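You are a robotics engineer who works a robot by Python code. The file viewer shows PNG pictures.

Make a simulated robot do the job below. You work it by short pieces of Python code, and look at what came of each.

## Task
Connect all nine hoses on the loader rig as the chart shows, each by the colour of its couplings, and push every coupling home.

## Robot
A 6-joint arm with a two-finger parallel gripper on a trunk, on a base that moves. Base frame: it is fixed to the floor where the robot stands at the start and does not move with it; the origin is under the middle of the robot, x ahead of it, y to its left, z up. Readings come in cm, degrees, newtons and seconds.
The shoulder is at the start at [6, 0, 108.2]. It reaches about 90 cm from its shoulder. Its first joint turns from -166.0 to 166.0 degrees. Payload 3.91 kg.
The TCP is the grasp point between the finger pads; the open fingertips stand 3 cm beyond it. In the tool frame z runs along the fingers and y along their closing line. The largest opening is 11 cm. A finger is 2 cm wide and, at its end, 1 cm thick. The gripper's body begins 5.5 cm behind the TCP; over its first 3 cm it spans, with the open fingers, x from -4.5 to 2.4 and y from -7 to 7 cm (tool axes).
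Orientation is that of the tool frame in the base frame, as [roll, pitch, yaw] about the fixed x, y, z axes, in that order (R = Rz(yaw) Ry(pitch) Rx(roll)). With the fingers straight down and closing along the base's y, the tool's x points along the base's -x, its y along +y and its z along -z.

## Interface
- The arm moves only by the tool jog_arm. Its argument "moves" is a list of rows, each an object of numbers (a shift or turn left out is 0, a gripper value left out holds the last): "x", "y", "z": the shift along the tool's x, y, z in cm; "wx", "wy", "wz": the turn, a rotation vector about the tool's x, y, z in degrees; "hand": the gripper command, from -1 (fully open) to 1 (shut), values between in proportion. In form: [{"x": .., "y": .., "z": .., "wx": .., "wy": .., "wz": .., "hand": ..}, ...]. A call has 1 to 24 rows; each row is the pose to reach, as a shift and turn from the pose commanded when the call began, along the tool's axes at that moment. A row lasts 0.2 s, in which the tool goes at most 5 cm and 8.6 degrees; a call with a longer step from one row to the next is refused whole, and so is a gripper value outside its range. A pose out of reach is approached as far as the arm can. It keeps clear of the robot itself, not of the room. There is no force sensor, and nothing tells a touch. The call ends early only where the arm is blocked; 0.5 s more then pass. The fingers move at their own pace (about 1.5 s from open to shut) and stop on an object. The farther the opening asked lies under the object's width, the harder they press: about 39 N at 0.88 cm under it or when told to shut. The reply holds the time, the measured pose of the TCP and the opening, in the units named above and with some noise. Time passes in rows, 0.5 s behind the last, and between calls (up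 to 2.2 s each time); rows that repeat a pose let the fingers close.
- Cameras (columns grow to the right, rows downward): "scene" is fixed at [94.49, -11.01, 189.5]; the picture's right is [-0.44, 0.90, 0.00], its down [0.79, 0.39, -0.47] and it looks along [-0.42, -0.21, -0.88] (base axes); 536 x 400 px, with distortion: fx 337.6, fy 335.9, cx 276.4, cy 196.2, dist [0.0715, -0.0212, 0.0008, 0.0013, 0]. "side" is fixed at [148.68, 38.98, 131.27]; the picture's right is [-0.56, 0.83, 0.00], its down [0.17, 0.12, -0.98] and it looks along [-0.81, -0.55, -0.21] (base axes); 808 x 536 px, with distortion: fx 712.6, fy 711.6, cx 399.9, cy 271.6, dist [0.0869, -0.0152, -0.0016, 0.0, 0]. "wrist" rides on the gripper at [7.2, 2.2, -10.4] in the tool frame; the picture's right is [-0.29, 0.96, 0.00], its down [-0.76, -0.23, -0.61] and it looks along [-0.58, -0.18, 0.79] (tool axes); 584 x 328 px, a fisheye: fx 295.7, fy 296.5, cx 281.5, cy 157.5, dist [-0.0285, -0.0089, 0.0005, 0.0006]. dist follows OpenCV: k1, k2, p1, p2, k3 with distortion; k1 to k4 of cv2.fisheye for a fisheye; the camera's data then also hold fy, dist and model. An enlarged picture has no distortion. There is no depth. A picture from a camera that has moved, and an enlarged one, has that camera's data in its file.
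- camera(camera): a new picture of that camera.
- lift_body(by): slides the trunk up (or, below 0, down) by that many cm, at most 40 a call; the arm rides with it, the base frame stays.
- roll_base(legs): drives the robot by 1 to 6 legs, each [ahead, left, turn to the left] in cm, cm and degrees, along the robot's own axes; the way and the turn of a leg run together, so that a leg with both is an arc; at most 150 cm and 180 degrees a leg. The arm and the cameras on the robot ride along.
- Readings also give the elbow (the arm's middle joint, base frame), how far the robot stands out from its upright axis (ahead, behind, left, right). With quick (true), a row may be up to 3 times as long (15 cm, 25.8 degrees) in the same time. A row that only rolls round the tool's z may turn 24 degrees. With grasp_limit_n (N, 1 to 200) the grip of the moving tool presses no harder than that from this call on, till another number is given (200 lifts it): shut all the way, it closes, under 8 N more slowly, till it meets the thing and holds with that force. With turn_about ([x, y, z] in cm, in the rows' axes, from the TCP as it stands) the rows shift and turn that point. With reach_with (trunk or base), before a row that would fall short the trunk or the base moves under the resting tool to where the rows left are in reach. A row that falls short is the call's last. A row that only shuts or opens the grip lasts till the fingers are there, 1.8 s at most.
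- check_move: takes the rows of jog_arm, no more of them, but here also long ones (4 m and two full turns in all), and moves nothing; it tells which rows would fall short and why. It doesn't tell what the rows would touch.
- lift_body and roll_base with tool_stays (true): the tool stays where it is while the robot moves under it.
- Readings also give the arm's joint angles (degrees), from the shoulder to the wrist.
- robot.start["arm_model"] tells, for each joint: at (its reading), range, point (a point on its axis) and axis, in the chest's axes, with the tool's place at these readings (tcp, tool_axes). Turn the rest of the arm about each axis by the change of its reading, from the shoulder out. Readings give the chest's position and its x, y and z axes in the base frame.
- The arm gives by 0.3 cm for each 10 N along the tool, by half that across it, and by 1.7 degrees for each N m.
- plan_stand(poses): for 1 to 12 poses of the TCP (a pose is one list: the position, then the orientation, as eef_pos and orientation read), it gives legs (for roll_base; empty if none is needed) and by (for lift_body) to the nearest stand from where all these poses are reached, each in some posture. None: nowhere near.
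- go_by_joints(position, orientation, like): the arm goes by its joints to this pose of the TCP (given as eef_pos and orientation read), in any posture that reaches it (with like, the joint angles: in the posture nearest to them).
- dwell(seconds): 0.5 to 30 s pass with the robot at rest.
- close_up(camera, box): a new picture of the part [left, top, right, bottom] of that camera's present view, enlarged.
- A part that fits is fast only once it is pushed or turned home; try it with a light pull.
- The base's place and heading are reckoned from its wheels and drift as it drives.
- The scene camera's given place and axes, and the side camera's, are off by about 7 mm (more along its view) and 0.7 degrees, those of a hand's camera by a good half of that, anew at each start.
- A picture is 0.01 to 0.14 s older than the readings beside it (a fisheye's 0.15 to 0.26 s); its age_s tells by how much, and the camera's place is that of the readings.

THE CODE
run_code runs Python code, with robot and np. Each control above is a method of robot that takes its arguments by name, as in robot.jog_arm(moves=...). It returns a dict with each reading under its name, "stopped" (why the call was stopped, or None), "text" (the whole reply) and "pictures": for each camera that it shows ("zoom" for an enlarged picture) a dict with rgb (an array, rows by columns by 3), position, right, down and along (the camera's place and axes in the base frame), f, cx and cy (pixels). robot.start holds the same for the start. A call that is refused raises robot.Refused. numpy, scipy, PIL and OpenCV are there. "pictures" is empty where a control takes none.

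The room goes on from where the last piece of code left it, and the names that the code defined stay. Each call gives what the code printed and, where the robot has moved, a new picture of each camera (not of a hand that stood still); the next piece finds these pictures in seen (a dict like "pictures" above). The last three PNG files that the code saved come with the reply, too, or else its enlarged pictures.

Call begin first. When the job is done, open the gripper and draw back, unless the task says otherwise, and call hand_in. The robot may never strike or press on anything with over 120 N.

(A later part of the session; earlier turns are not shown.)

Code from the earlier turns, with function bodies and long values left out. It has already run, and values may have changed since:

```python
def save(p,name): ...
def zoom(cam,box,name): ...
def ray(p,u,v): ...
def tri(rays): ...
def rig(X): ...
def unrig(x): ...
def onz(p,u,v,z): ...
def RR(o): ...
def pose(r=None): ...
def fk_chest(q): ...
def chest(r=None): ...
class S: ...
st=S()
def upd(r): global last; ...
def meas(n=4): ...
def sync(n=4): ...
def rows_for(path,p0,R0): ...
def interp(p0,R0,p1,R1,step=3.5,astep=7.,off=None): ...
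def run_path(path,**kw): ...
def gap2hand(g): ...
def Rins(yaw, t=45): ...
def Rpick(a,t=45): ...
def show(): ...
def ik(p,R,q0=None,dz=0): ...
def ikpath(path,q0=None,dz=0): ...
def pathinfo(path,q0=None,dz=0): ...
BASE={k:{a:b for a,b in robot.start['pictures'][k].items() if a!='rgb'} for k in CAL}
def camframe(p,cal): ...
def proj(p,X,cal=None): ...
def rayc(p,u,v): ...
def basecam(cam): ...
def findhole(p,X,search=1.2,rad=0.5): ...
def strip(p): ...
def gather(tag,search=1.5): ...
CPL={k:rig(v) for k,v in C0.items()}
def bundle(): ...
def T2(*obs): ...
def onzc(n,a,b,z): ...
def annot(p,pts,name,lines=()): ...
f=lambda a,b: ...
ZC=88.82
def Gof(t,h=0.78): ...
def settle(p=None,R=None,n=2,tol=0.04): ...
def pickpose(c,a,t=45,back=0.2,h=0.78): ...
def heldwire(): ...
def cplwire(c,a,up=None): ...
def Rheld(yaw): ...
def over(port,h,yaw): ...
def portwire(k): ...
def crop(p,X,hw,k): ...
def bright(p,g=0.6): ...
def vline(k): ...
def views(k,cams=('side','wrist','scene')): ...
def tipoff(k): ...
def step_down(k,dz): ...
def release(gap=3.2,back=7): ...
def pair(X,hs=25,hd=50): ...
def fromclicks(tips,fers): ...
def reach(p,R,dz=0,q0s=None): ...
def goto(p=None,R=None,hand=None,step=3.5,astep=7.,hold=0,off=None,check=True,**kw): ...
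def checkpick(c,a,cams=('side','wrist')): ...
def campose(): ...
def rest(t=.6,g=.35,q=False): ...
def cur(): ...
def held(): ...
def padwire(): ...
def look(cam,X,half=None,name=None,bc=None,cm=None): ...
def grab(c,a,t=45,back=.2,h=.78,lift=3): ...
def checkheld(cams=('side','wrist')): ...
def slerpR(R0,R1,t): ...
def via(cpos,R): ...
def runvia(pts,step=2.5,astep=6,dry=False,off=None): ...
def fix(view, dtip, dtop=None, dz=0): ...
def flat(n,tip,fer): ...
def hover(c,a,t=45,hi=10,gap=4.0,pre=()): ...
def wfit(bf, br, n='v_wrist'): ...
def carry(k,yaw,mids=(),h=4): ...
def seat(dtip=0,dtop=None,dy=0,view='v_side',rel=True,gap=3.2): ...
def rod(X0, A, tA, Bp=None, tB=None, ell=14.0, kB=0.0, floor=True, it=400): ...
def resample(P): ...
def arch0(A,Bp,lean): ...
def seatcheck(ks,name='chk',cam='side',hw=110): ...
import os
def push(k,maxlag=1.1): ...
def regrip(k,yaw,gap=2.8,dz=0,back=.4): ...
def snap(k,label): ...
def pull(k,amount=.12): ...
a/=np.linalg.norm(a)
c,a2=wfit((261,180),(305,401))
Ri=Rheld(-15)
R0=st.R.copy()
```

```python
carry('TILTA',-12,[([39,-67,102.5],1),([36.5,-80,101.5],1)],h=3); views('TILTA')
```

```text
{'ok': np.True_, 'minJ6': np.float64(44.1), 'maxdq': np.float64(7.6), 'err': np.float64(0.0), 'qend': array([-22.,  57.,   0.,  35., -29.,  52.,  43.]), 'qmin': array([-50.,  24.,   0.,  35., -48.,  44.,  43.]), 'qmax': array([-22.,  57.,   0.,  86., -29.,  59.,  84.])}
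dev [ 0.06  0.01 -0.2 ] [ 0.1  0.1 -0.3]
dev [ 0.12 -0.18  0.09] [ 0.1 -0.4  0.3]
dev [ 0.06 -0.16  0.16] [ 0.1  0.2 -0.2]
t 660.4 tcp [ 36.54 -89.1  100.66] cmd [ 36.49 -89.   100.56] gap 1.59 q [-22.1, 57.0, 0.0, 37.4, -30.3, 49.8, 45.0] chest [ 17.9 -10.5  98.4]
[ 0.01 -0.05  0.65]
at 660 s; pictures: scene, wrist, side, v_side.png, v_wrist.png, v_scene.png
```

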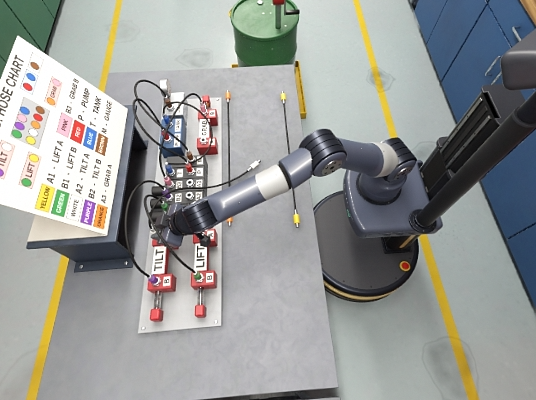

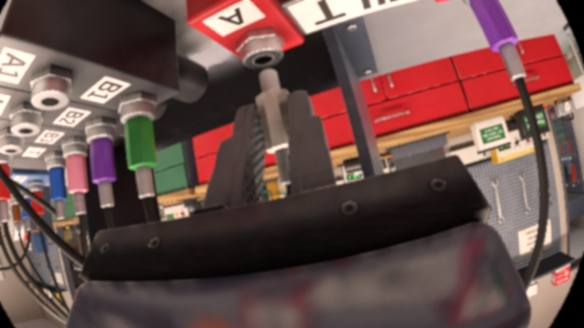

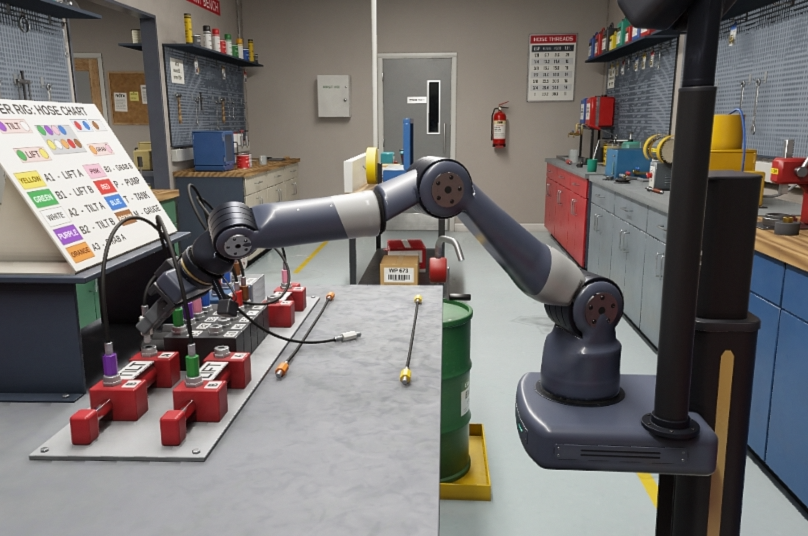

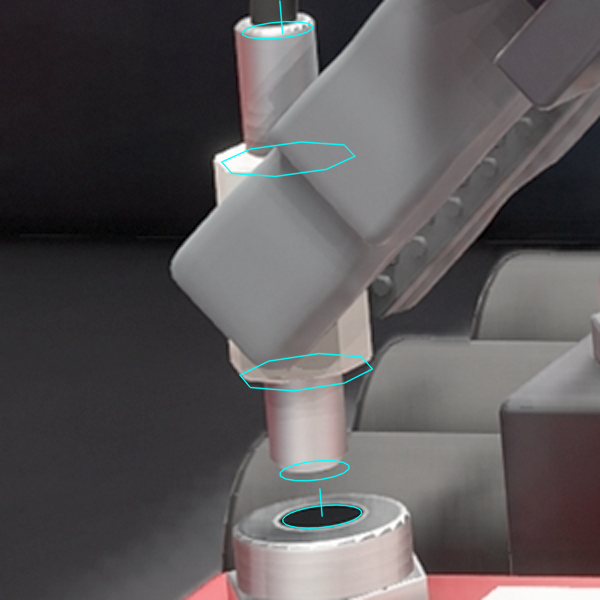

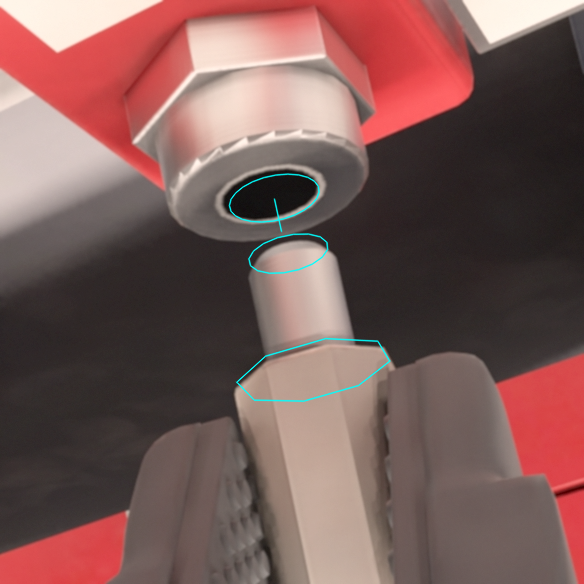

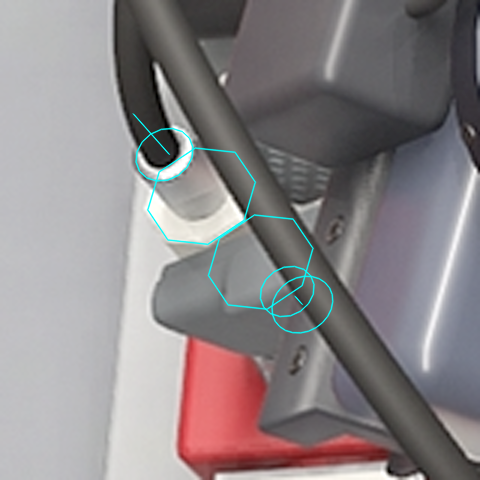

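```python
fix('v_side',-3,-2,dz=-6)
if seat(dy=.05,gap=3.0):
    goto(st.p+[1,12,0],step=2); goto([36,-60,106],Rins(-10,35)); rest(); show()
    seatcheck(['TILTA','TILTB','LIFTB']); os.remove('tmp.png')
    X=onzc({**BASE['scene'],'cam':'scene'},254,165,ZC); print(X); pair(X)
```

```text
in hand [-0.24 -0.    2.72] [0.707 0.    0.707] px/cm 65.0
dev [-0.07  0.09  0.01] [ 0.1 -0.2  0.4]
  tip [ 0.1   0.02 -0.26] lag [0.06 0.02 0.05] gap 1.59
  tip [-0.02 -0.02 -0.41] lag [-0.05  0.01  0.28] gap 1.59
  tip [ 0.06 -0.04 -0.68] lag [ 0.03 -0.02  0.41] gap 1.59
  tip [ 0.09 -0.07 -0.8 ] lag [ 0.06 -0.03  0.68] gap 1.59
  tip [ 0.1  -0.   -0.85] lag [0.07 0.06 0.88] gap 1.59
  tip [ 0.01 -0.08 -1.32] lag [-0.01 -0.03  0.66] gap 1.59
  tip [ 0.02 -0.09 -1.34] lag [-0.01 -0.02  0.89] gap 1.59
seated
pull: tip -1.34 -> -1.36 lag [ 0.06 -0.06 -0.11] ; pressed again -1.43 lag 0.81
holds True
dev [-0.1   0.03  0.18] [-0.  -0.2  0.4]
dev [-0.07 -0.07 -0.17] [ 0.1 -0.1  0. ]
t 680.5 tcp [ 35.93 -60.07 105.83] cmd [ 35.98 -60.02 105.94] gap 2.99 q [-33.9, 14.7, 0.0, 90.5, -29.5, 51.5, 56.4] chest [ 17.8 -10.5  98.4]
[  9.43169384 -61.3379637   88.82      ]
at 680 s; pictures: scene, wrist, side, chk.png, s.png, d.png
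```

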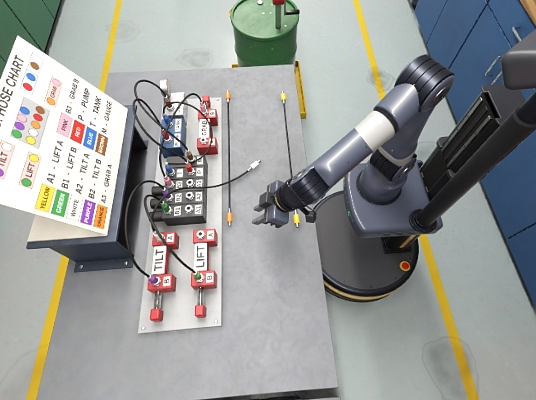

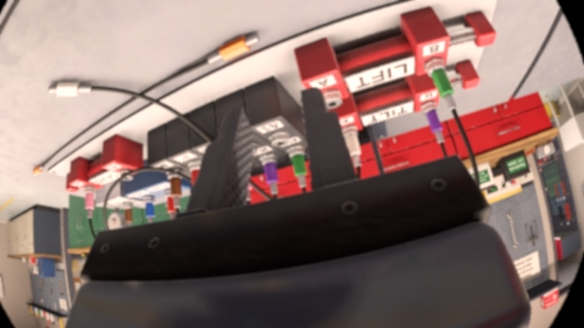

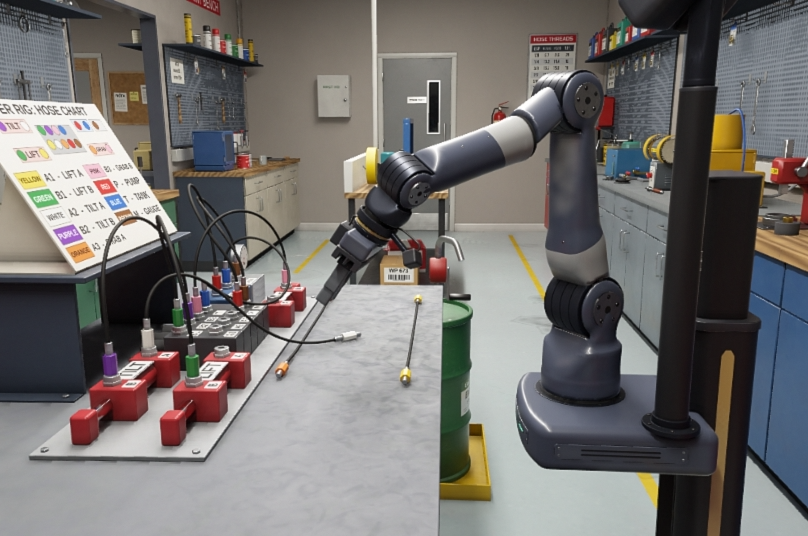

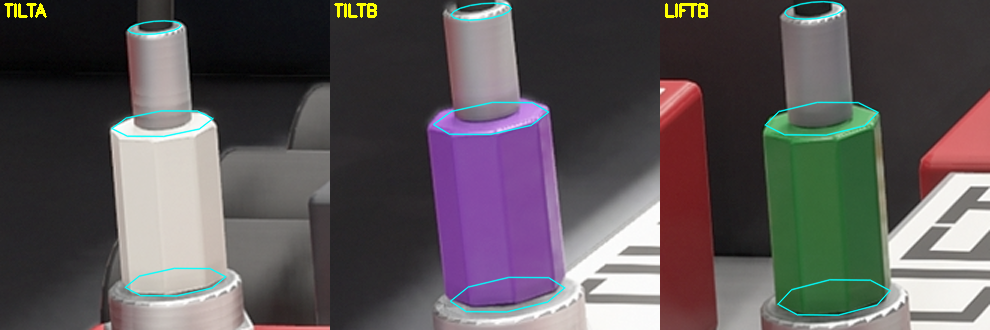

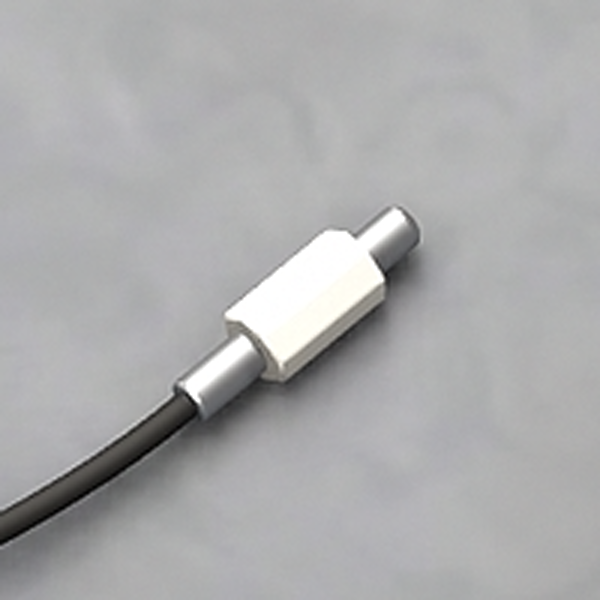

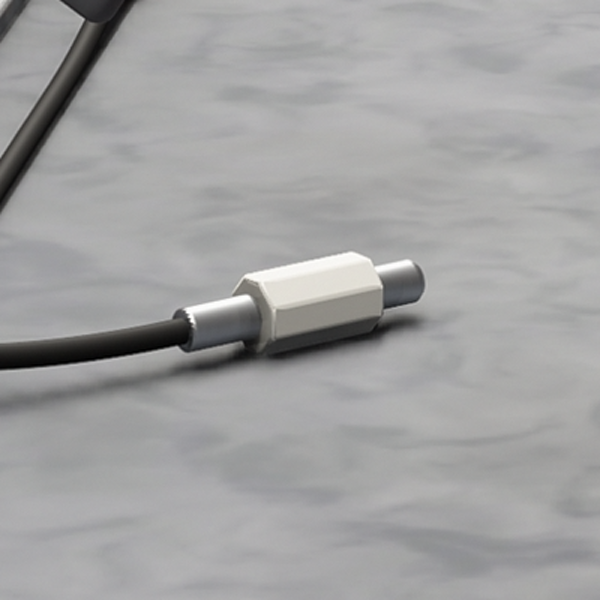

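```python
c,a=fromclicks([('s',407,225),('d',416,280)],[('s',190,401),('d',183,329)])
c,a=flat('s',(407,225),(190,401))
pp,Rp=pickpose(c,a)
for h in (0,5,8): print(h,reach(pp+[0,0,h],Rp))
hover(c,a,hi=8,gap=4.0,pre=[(np.array([16,-59,104.]),Rins(0,0))])
```

```text
c [  9.52 -61.16  88.79] a [-0.625  0.78  -0.003] L 6.09 err 0.05 0.0 az 128.7
c [  9.55 -61.18  88.82] a [-0.627  0.779  0.   ] L 6.04
0 [([-4.0, 55.0, 0.0, 60.0, -26.0, 103.0, -34.0], True)]
5 [([-4.0, 51.0, 0.0, 57.0, -26.0, 108.0, -37.0], True)]
8 [([-4.0, 49.0, 0.0, 55.0, -27.0, 112.0, -39.0], True)]
{'ok': np.True_, 'minJ6': np.float64(53.5), 'maxdq': np.float64(11.8), 'err': np.float64(0.0), 'qend': array([ -4.,  49.,   0.,  55., -27., 112., -39.]), 'qmin': array([-28.,  13.,   0.,  55., -27.,  53., -39.]), 'qmax': array([  1.,  49.,   0.,  91.,   0., 112.,  44.])}
dev [ 0.    0.05 -0.05] [-0.2 -0.2 -0.4]
dev [ 0.01 -0.02  0.13] [0.1 0.3 0.1]
t 687.9 tcp [ 10.57 -62.46  93.5 ] cmd [ 10.56 -62.45  93.41] gap 4.0 q [-3.6, 52.4, 0.0, 59.1, -26.3, 105.7, -35.3] chest [ 17.8 -10.5  98.4]
at 688 s; pictures: scene, wrist, side, v_side.png, v_wrist.png
```

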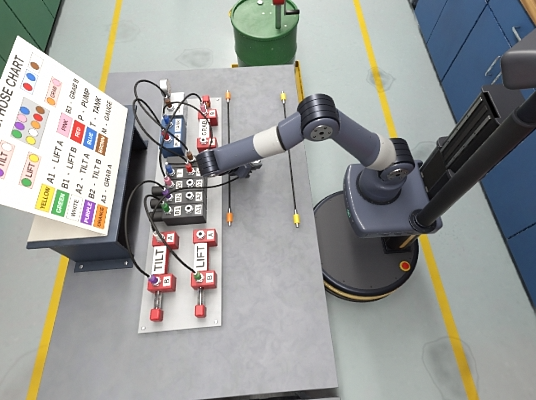

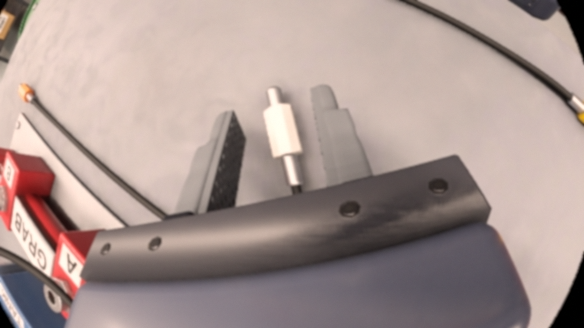

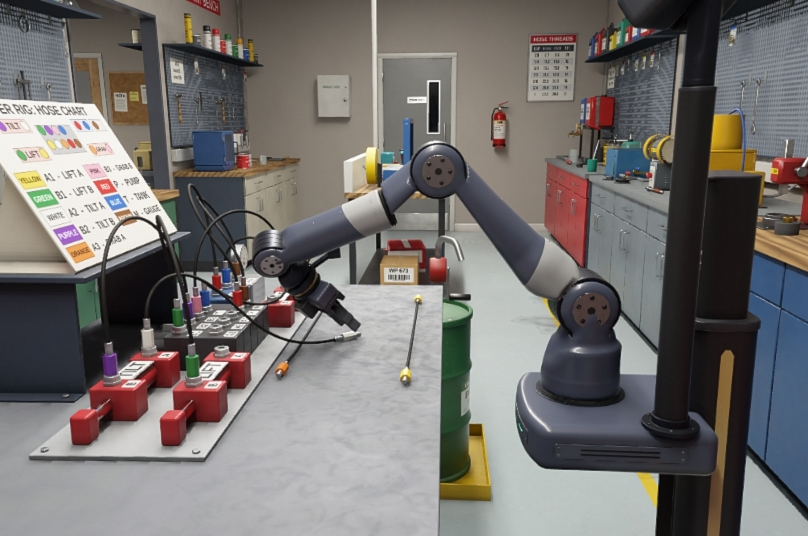

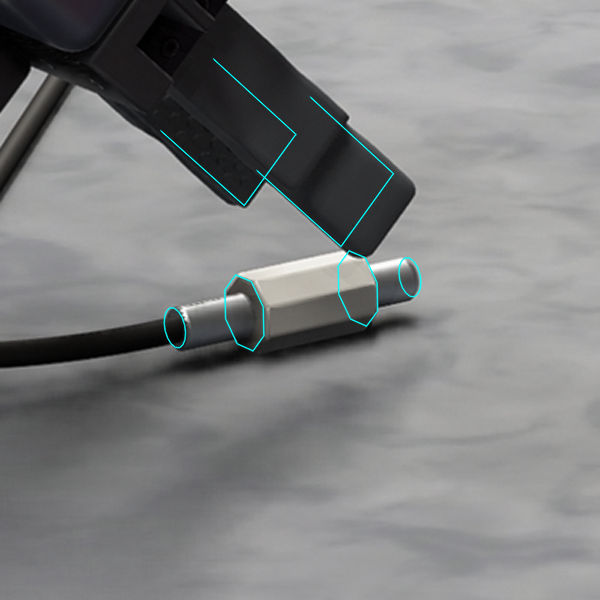

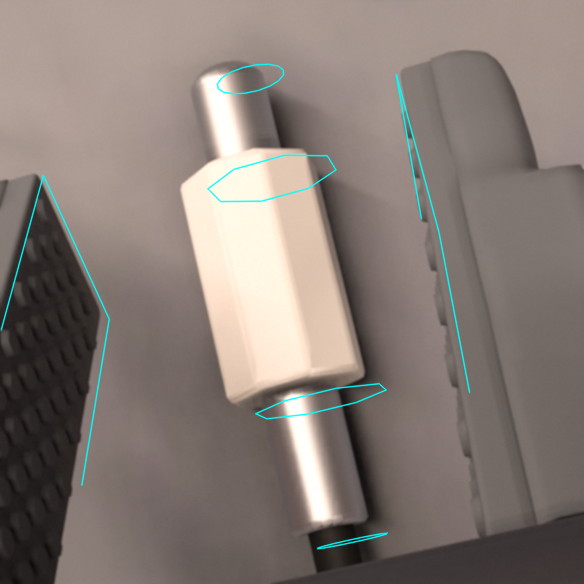

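```python
c,a2=wfit((245,171),(295,389))
grab(c,a,back=.4)
carry('A2',5,[([10.5,-61.5,95.5],.3),([14,-64,101.5],.8),([21,-72,104],1)]); views('A2')
```

```text
c [  9.17 -61.21  88.82] a [-0.636  0.772  0.   ] L 2.97
dev [0.12 0.08 0.01] [-0.2 -0.1  0.1]
dev [-0.03  0.03  0.1 ] [-0.1 -0.   0. ]
dev [ 0.07 -0.07  0.03] [-0.1 -0.   0. ]
t 694.6 tcp [ 10.42 -62.66  93.9 ] cmd [ 10.37 -62.62  93.88] gap 1.58 q [-3.3, 52.1, 0.0, 58.4, -26.3, 106.0, -36.0] chest [ 17.8 -10.5  98.4]
in hand [-0.16  0.    2.74] [0.709 0.    0.705]
{'ok': np.True_, 'minJ6': np.float64(26.0), 'maxdq': np.float64(5.8), 'err': np.float64(0.0), 'qend': array([-6., 33.,  0., 71., -0., 31.,  0.]), 'qmin': array([ -6.,  13.,   0.,  61., -24.,  26., -34.]), 'qmax': array([  5.,  49.,   0.,  93.,   6., 103.,   0.])}
dev [-0.23  0.01 -0.06] [-0.1 -0.2  0.1]
dev [ 0.05  0.06 -0.01] [-0.1  0.3 -0. ]
dev [0.03 0.22 0.06] [-0.1  0.3 -0. ]
t 703.2 tcp [ 23.19 -79.97 101.75] cmd [ 23.17 -80.11 101.71] gap 1.58 q [-6.4, 34.9, 0.0, 74.1, -0.4, 25.7, 0.2] chest [ 17.8 -10.5  98.4]
[-0.01  0.07  0.62]
at 703 s; pictures: scene, wrist, side, v_side.png, v_wrist.png, v_scene.png
```

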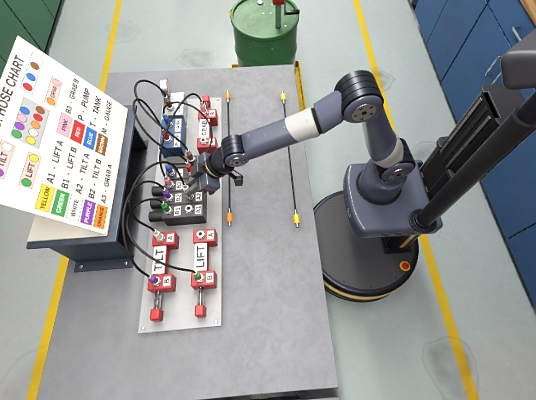

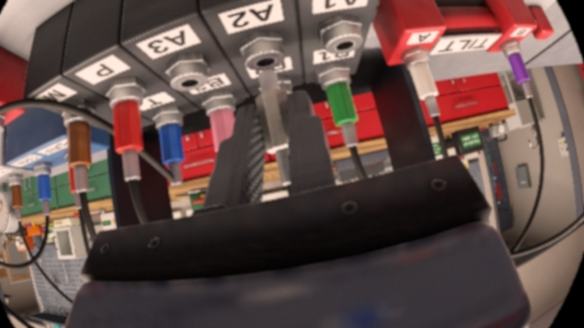

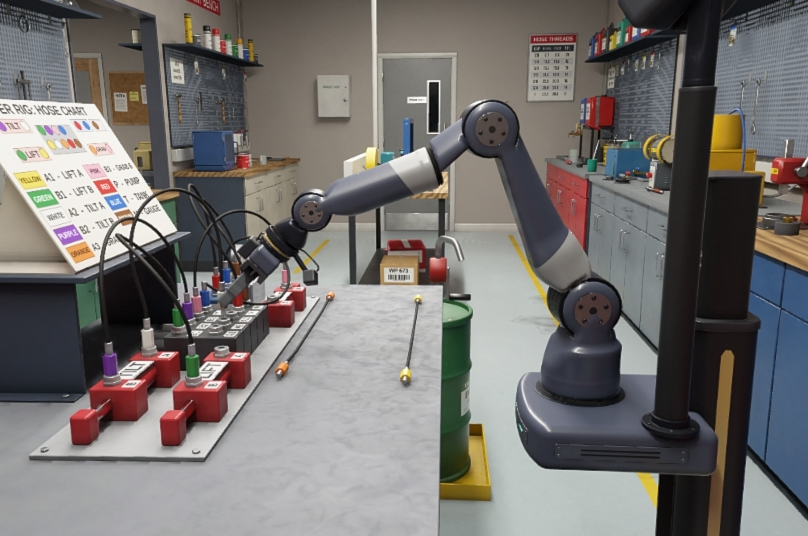

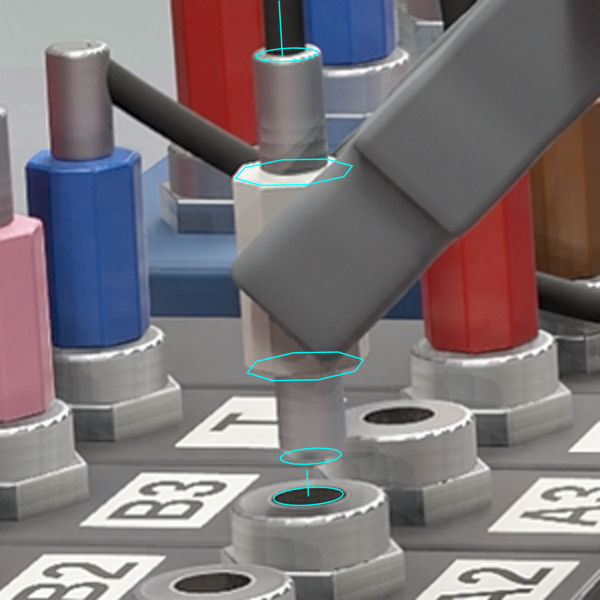

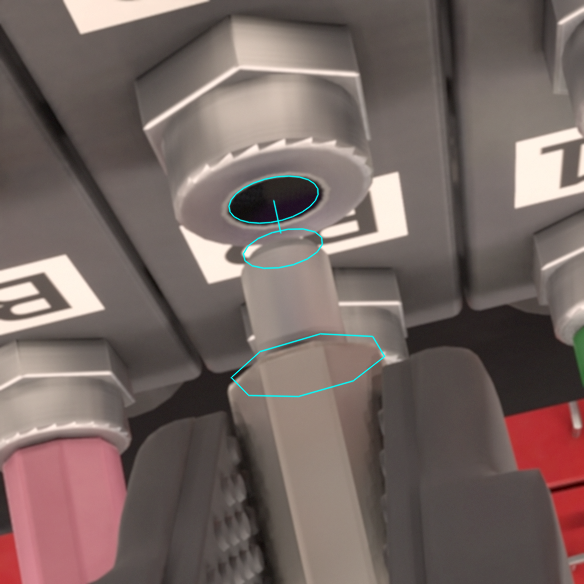

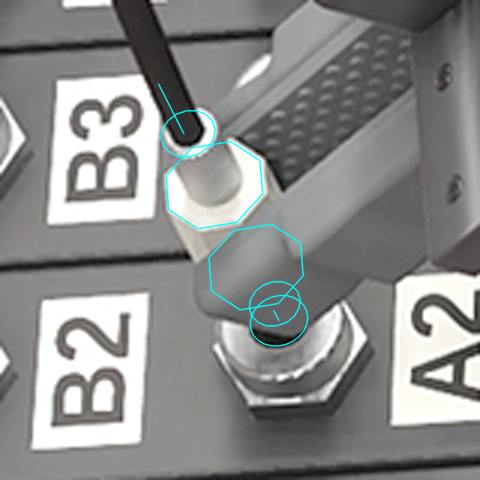

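```python
fix('v_side',2,1,dz=-1)
if seat(dy=0,gap=2.8):
    goto(st.p+[0,8,3]); goto([26,-56,106],Rins(15,25)); rest()
    seatcheck(['A2','TILTA','B1']); os.remove('tmp.png')
    c=np.array([31.9,-48.9,ZC]); a=(CPL['yellow1']-CPL['yellow2']); a[2]=0; a/=np.linalg.norm(a); print(a)
    hover(c,a,gap=4.0)
```

```text
in hand [-0.15  0.    2.71] [ 0.711 -0.     0.704] px/cm 67.1
dev [0.07 0.05 0.  ] [-0.  -0.1 -0.1]
  tip [ 0.01 -0.04 -0.45] lag [ 0.   -0.04 -0.15] gap 1.58
  tip [-0.02  0.05 -0.49] lag [-0.02  0.07  0.2 ] gap 1.58
  tip [ 0.04  0.   -0.71] lag [0.03 0.01 0.38] gap 1.58
  tip [ 0.06  0.01 -0.75] lag [0.03 0.04 0.58] gap 1.58
  tip [ 0.02  0.04 -0.99] lag [-0.01  0.08  0.59] gap 1.58
  tip [-0.   -0.08 -1.06] lag [-0.03 -0.02  0.76] gap 1.58
  tip [-0.    0.1  -1.35] lag [-0.03  0.14  0.73] gap 1.58
  tip [ 0.02  0.01 -1.58] lag [0.01 0.06 0.74] gap 1.58
  tip [ 0.02  0.02 -1.59] lag [0.01 0.09 0.98] gap 1.58
seated
pull: tip -1.59 -> -1.58 lag [ 0.01  0.   -0.07] ; pressed again -1.58 lag 0.91
holds True
dev [ 0.05 -0.01  0.11] [ 0.3 -0.2  0.1]
dev [-0.02 -0.05 -0.02] [ 0.  -0.2 -0.1]
[ 0.99966303 -0.02595803  0.        ]
{'ok': np.True_, 'minJ6': np.float64(55.1), 'maxdq': np.float64(5.0), 'err': np.float64(0.0), 'qend': array([  2.,  12.,   0., 108.,  49.,  70.,  67.]), 'qmin': array([-13.,   5.,   0.,  95.,   3.,  55.,   1.]), 'qmax': array([  2.,  12.,   0., 108.,  49.,  72.,  67.])}
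dev [ 0.02 -0.01 -0.03] [0.1 0.1 0. ]
dev [-0.04 -0.09 -0.01] [-0.4 -0.2 -0.2]
t 732.5 tcp [ 30.25 -48.95  93.36] cmd [ 30.27 -48.89  93.37] gap 4.0 q [2.0, 20.8, 0.0, 113.8, 54.0, 61.2, 53.8] chest [ 17.8 -10.6  98.4]
at 732 s; pictures: scene, wrist, side, chk.png, v_side.png, v_wrist.png
```

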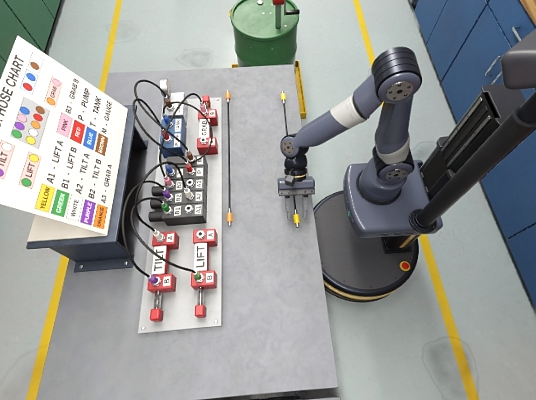

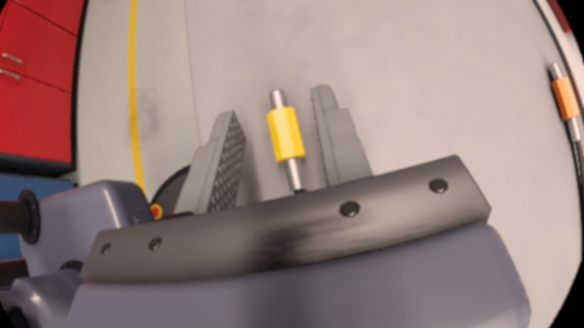

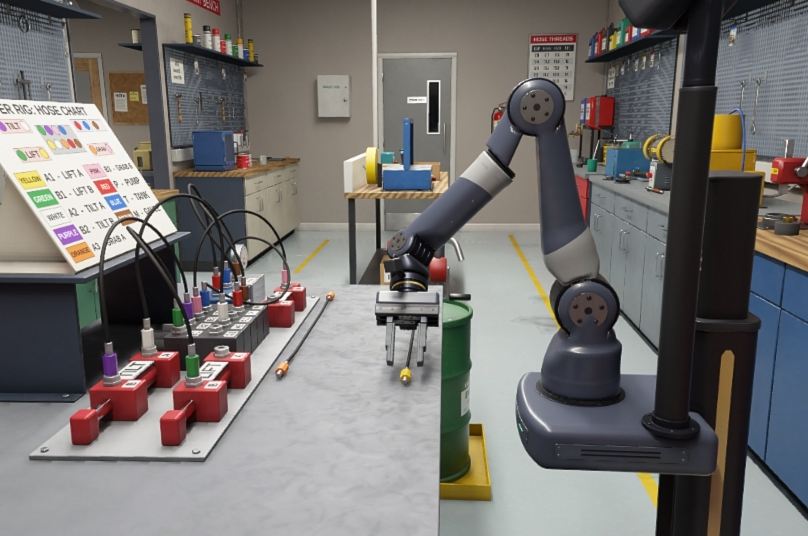

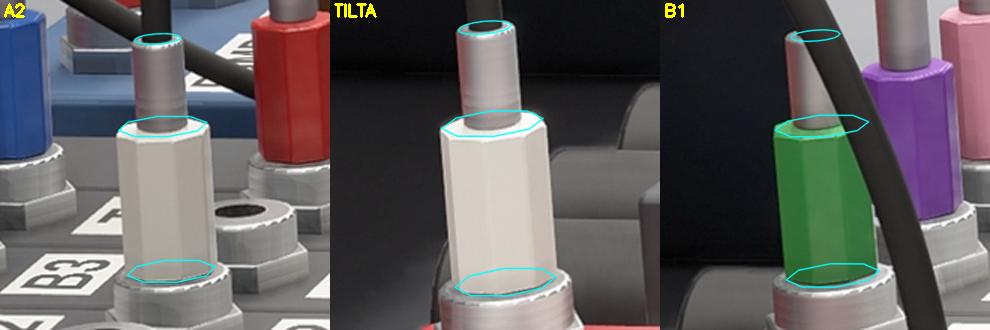

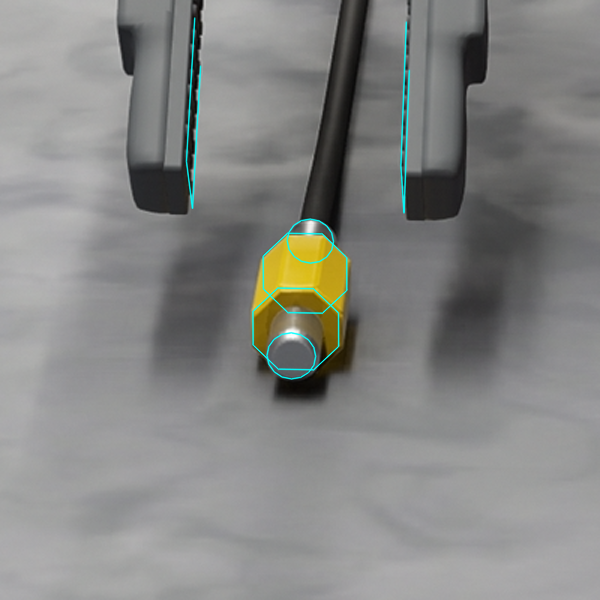

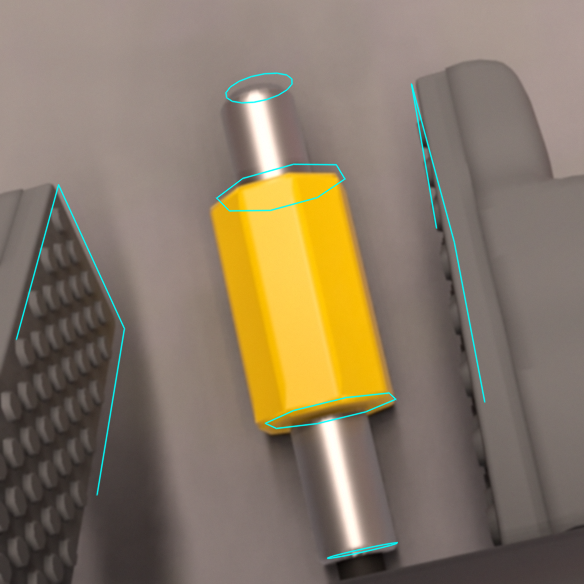

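```python
c,a2=wfit((276,193),(326,417))
grab(c,a,back=.4)
carry('A1',-18,[([37,-50.5,96],.2),([44,-55,101],.65),([39,-63,103.5],.95),([30,-74,104],1)]); views('A1')
```

```text
c [ 31.85 -48.82  88.82] a [ 1.    -0.025  0.   ] L 3.02
dev [ 0.05 -0.01 -0.02] [ 0.1  0.2 -0.1]
dev [-0.04 -0.03 -0.02] [-0.   0.1 -0.1]
dev [0.08 0.04 0.01] [ 0.   0.2 -0. ]
t 738.8 tcp [ 30.13 -48.73  93.87] cmd [ 30.08 -48.76  93.86] gap 1.57 q [2.1, 19.9, 0.0, 113.6, 52.8, 61.9, 55.4] chest [ 17.8 -10.6  98.4]
in hand [-0.17  0.    2.72] [0.709 0.    0.705]
{'ok': np.True_, 'minJ6': np.float64(44.6), 'maxdq': np.float64(5.7), 'err': np.float64(0.0), 'qend': array([-19.,  38.,   0.,  63., -35.,  45.,  53.]), 'qmin': array([-43.,  13.,   0.,  63., -42.,  45.,  53.]), 'qmax': array([ -2.,  38.,   0., 112.,  49.,  61.,  91.])}
dev [-0.07 -0.13  0.  ] [-0.  -0.1  0.3]
dev [ 0.17  0.09 -0.09] [ 0.1  0.1 -0.2]
dev [ 0.06 -0.02  0.02] [ 0.1  0.1 -0.2]
t 749.5 tcp [ 28.63 -80.43 101.68] cmd [ 28.59 -80.41 101.66] gap 1.59 q [-18.7, 39.6, 0.0, 66.4, -38.3, 41.5, 57.3] chest [ 17.8 -10.7  98.3]
[ 0.01 -0.    0.61]
at 750 s; pictures: scene, wrist, side, v_side.png, v_wrist.png, v_scene.png
```

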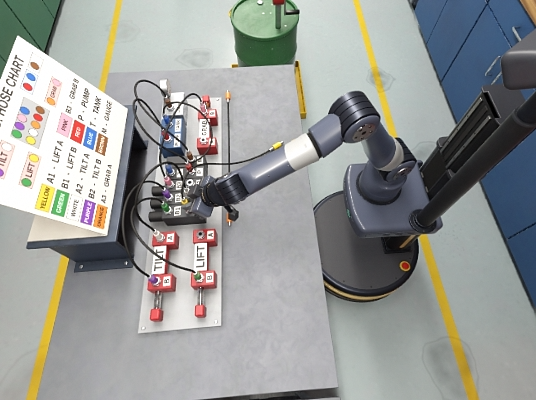

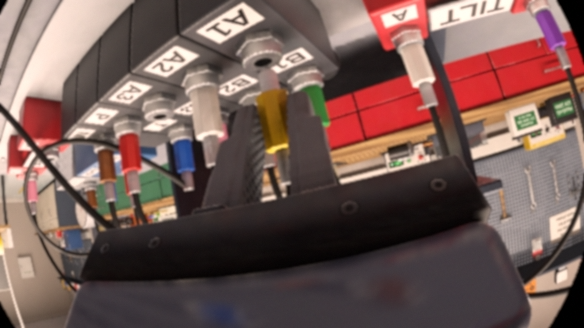

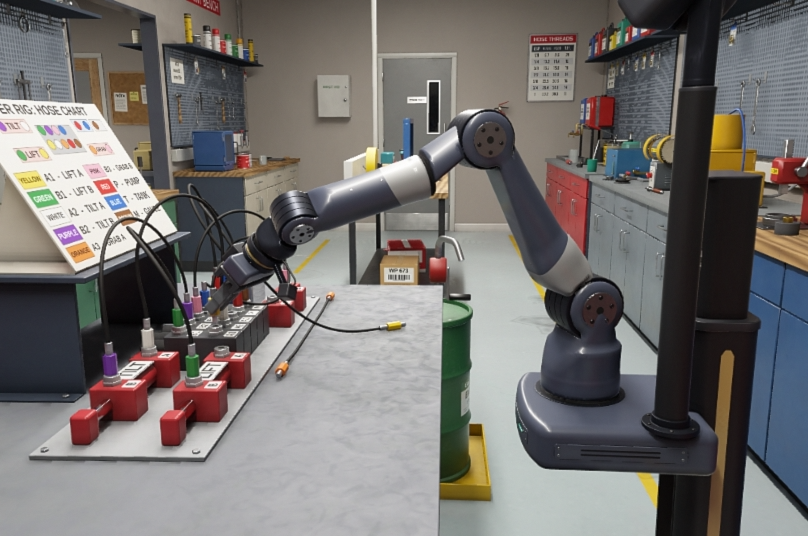

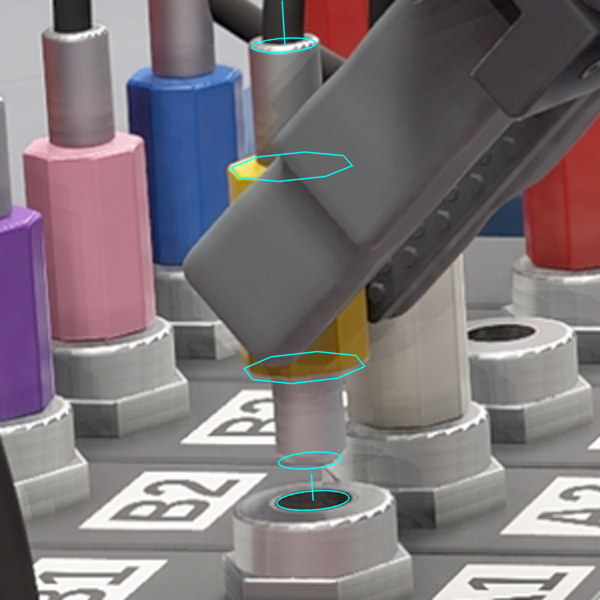

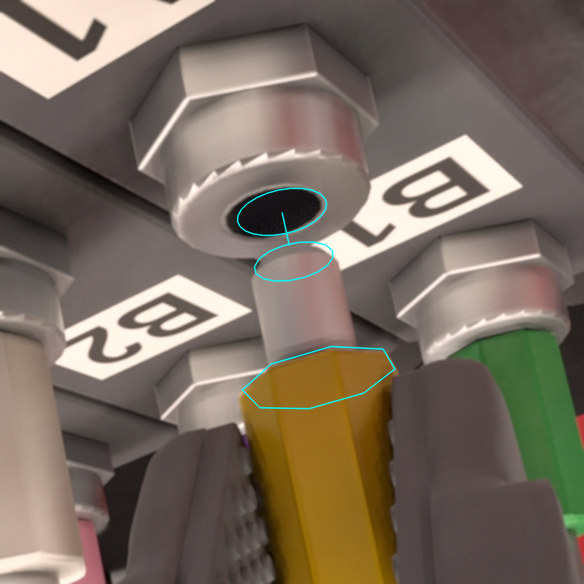

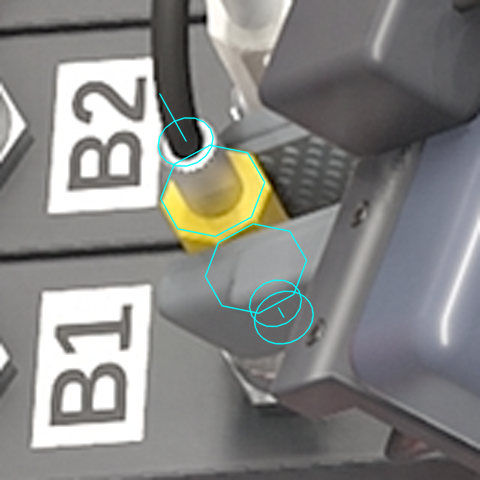

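```python
fix('v_side',3,2,dz=-1)
if seat(dy=.07,gap=2.8):
    goto(st.p+[5,8,3]); goto([36,-58,108],Rins(-10,30)); rest(); show()
    seatcheck(['A1','A2','B1']); os.remove('tmp.png')
    X=onzc({**BASE['scene'],'cam':'scene'},278,146,ZC); print(X); pair(X)
```

```text
in hand [-0.15  0.    2.67] [0.711 0.    0.703] px/cm 58.6
dev [-0.04 -0.01  0.01] [-0.2  0.1  0.3]
  tip [ 0.14 -0.03 -0.28] lag [ 0.14 -0.    0.01] gap 1.59
  tip [ 0.08  0.07 -0.44] lag [0.07 0.12 0.24] gap 1.59
  tip [ 0.14  0.07 -0.76] lag [0.13 0.1  0.32] gap 1.59
  tip [ 0.03 -0.05 -0.77] lag [ 0.03 -0.    0.56] gap 1.59
  tip [ 0.02 -0.04 -1.02] lag [0.03 0.03 0.55] gap 1.59
  tip [ 0.11 -0.1  -1.11] lag [ 0.11 -0.01  0.7 ] gap 1.59
  tip [ 0.06 -0.08 -1.54] lag [ 0.06 -0.01  0.53] gap 1.59
  tip [ 0.06 -0.07 -1.54] lag [0.07 0.01 0.77] gap 1.59
seated
pull: tip -1.54 -> -1.54 lag [ 0.04 -0.04 -0.09] ; pressed again -1.53 lag 0.9
holds True
dev [-0.11  0.11  0.11] [-0.1  0.1  0.4]
dev [-0.21 -0.03  0.09] [-0.1 -0.2 -0.2]
t 769.8 tcp [ 35.79 -58.03 108.09] cmd [ 35.93 -58.01 108.03] gap 2.78 q [-33.9, 12.0, 0.0, 87.8, -23.1, 59.2, 51.0] chest [ 17.7 -10.5  98.3]
[  2.08214507 -52.01471599  88.82      ]
at 770 s; pictures: scene, wrist, side, chk.png, s.png, d.png
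```

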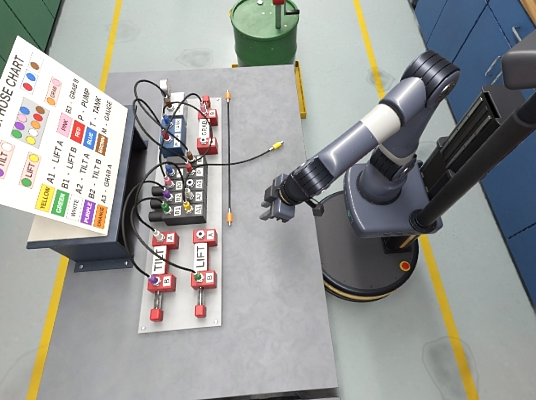

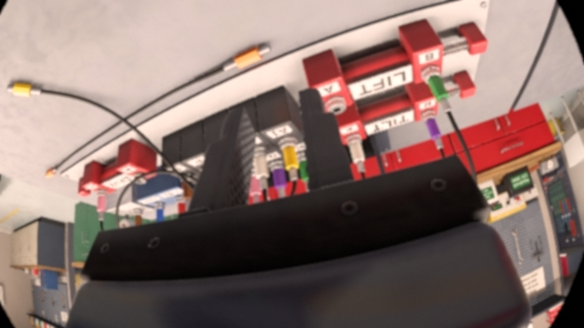

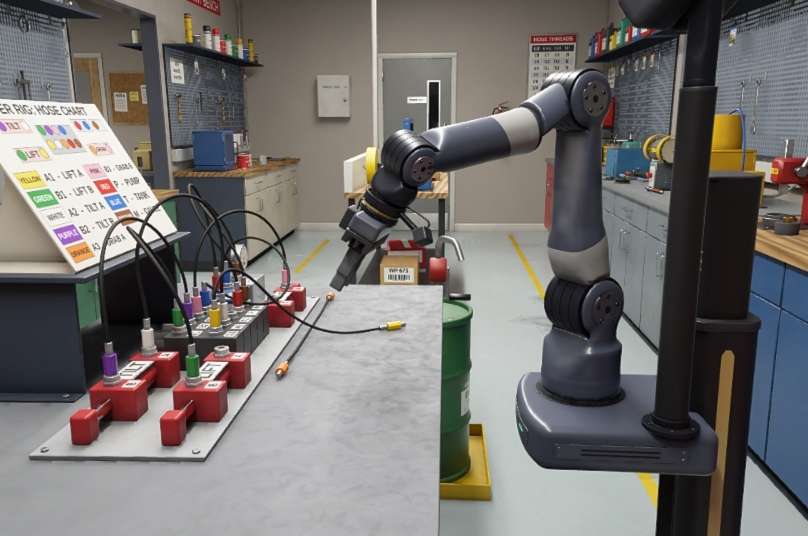

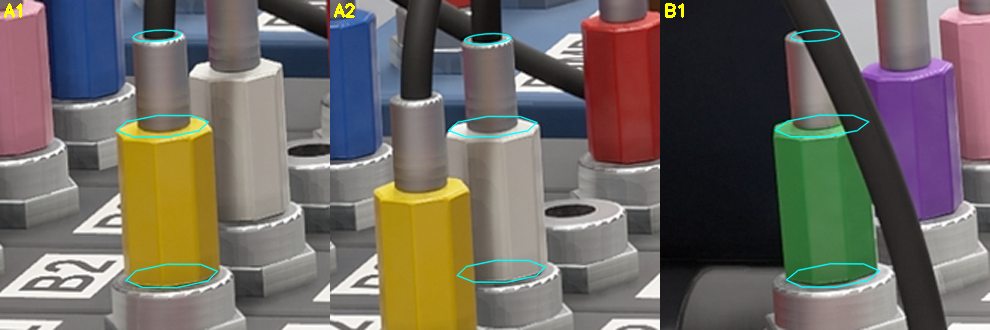

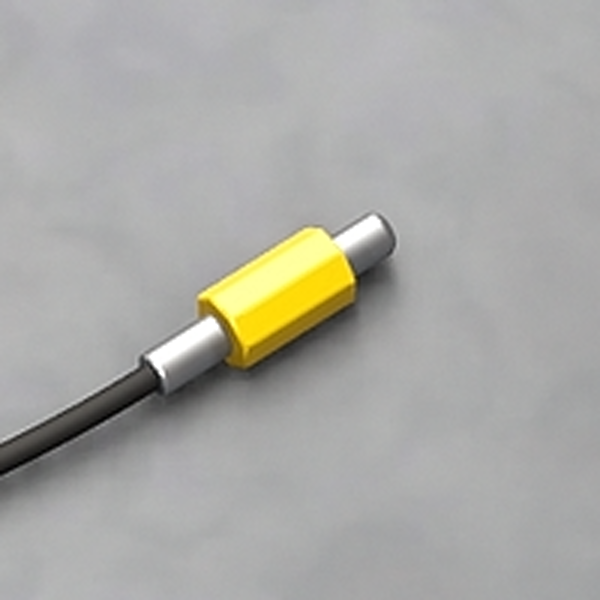

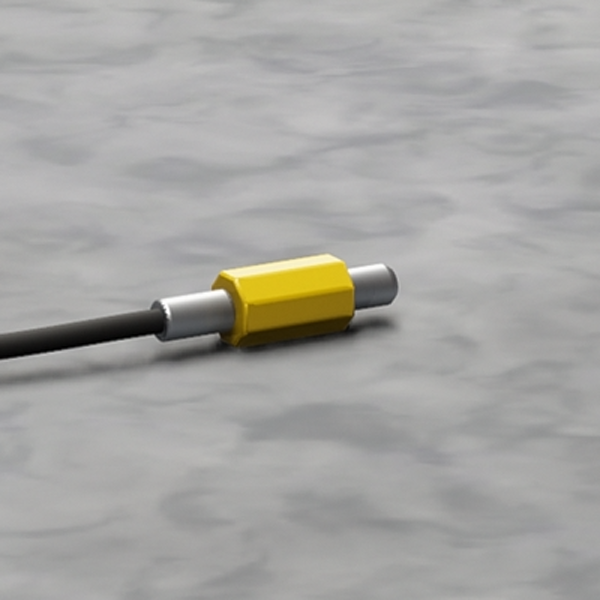

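```python
c,a=fromclicks([('s',384,232),('d',391,283)],[('s',153,374),('d',160,319)])
c,a=flat('s',(384,232),(153,374))
pp,Rp=pickpose(c,a)
for h in (0,5,8): print(h,reach(pp+[0,0,h],Rp))
hover(c,a,hi=7,gap=4.0,pre=[(np.array([10,-52,104.]),Rins(0,0))])
```

```text
c [  1.88 -52.43  88.78] a [-0.516  0.857 -0.004] L 6.11 err 0.07 0.03 az 121.1
c [  1.91 -52.48  88.82] a [-0.516  0.857  0.   ] L 6.06
0 [([7.0, 45.0, 0.0, 78.0, -27.0, 94.0, -32.0], True)]
5 [([7.0, 41.0, 0.0, 75.0, -27.0, 100.0, -35.0], True)]
8 [([7.0, 39.0, 0.0, 73.0, -28.0, 104.0, -37.0], True)]
{'ok': np.True_, 'minJ6': np.float64(59.6), 'maxdq': np.float64(8.7), 'err': np.float64(0.0), 'qend': array([  7.,  39.,   0.,  74., -27., 103., -37.]), 'qmin': array([-29.,   7.,   0.,  74., -27.,  60., -37.]), 'qmax': array([ 10.,  39.,   0.,  94.,   0., 103.,  43.])}
dev [-0.   -0.09  0.  ] [ 0.2 -0.1 -0.3]
dev [-0.01 -0.04 -0.1 ] [-0.4 -0.1  0.3]
t 776.7 tcp [  2.74 -53.9   93.27] cmd [  2.74 -53.87  93.33] gap 3.98 q [7.0, 42.7, 0.0, 77.1, -27.0, 96.6, -33.9] chest [ 17.8 -10.6  98.5]
at 777 s; pictures: scene, wrist, side, v_side.png, v_wrist.png
```

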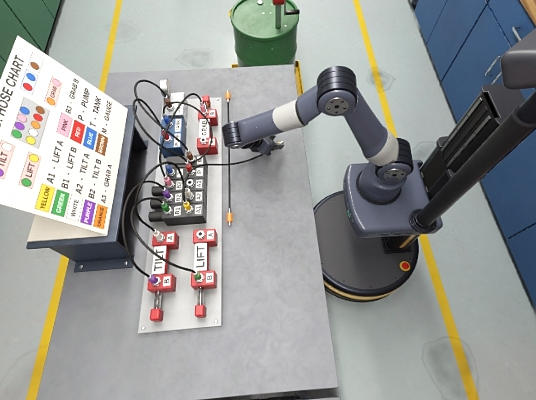

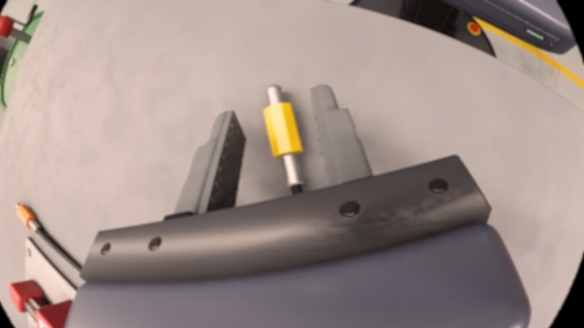

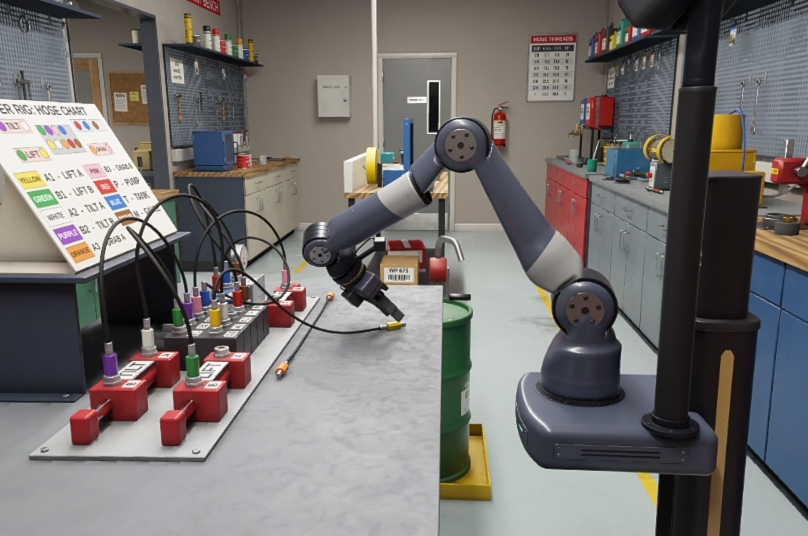

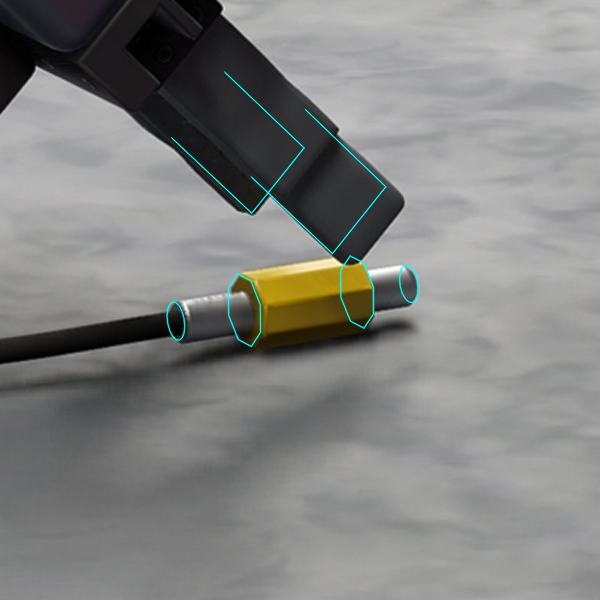

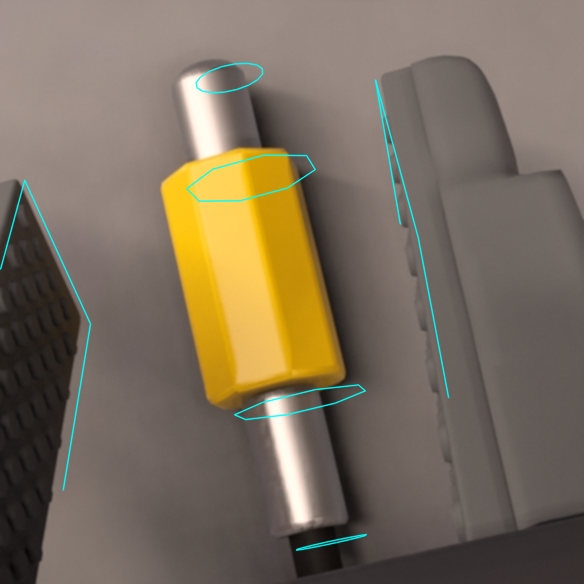

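```python
c,a2=wfit((226,170),(276,391))
grab(c,a,back=.4)
carry('LIFTA',0,[([4,-53,95.5],.3),([12,-56,101.5],.75),([26,-60,103.5],1),([35,-68,103.5],1)]); views('LIFTA')
```

```text
c [  1.56 -52.45  88.82] a [-0.524  0.852  0.   ] L 2.99
dev [ 0.06  0.01 -0.07] [ 0.1 -0.  -0.1]
dev [0.05 0.07 0.03] [-0.5  0.1  0.1]
dev [-0.12 -0.08  0.06] [-0.5  0.  -0.1]
t 783.9 tcp [  2.4  -54.08  93.9 ] cmd [  2.48 -54.03  93.86] gap 1.59 q [7.3, 42.5, 0.0, 76.3, -27.1, 97.6, -34.2] chest [ 17.8 -10.6  98.5]
in hand [-0.15  0.    2.72] [0.706 0.    0.708]
{'ok': np.True_, 'minJ6': np.float64(27.6), 'maxdq': np.float64(14.3), 'err': np.float64(0.0), 'qend': array([-24.,  34.,   0.,  71., -28.,  35.,  39.]), 'qmin': array([-28.,   0.,   0.,  71., -35.,  28., -33.]), 'qmax': array([ 11.,  39.,   0., 110.,   3.,  95.,  50.])}
dev [ 0.33  0.05 -0.01] [0.  0.  0.2]
dev [-0.04 -0.04 -0.17] [0.  0.  0.2]
dev [-0.07  0.02 -0.1 ] [ 0.1  0.1 -0.4]
t 795.2 tcp [ 36.25 -76.91 100.39] cmd [ 36.3  -76.92 100.45] gap 1.59 q [-23.6, 36.2, 0.0, 74.3, -31.6, 30.8, 44.2] chest [ 17.8 -10.5  98.4]
[-0.04  0.02  0.56]
at 795 s; pictures: scene, wrist, side, v_side.png, v_wrist.png, v_scene.png
```

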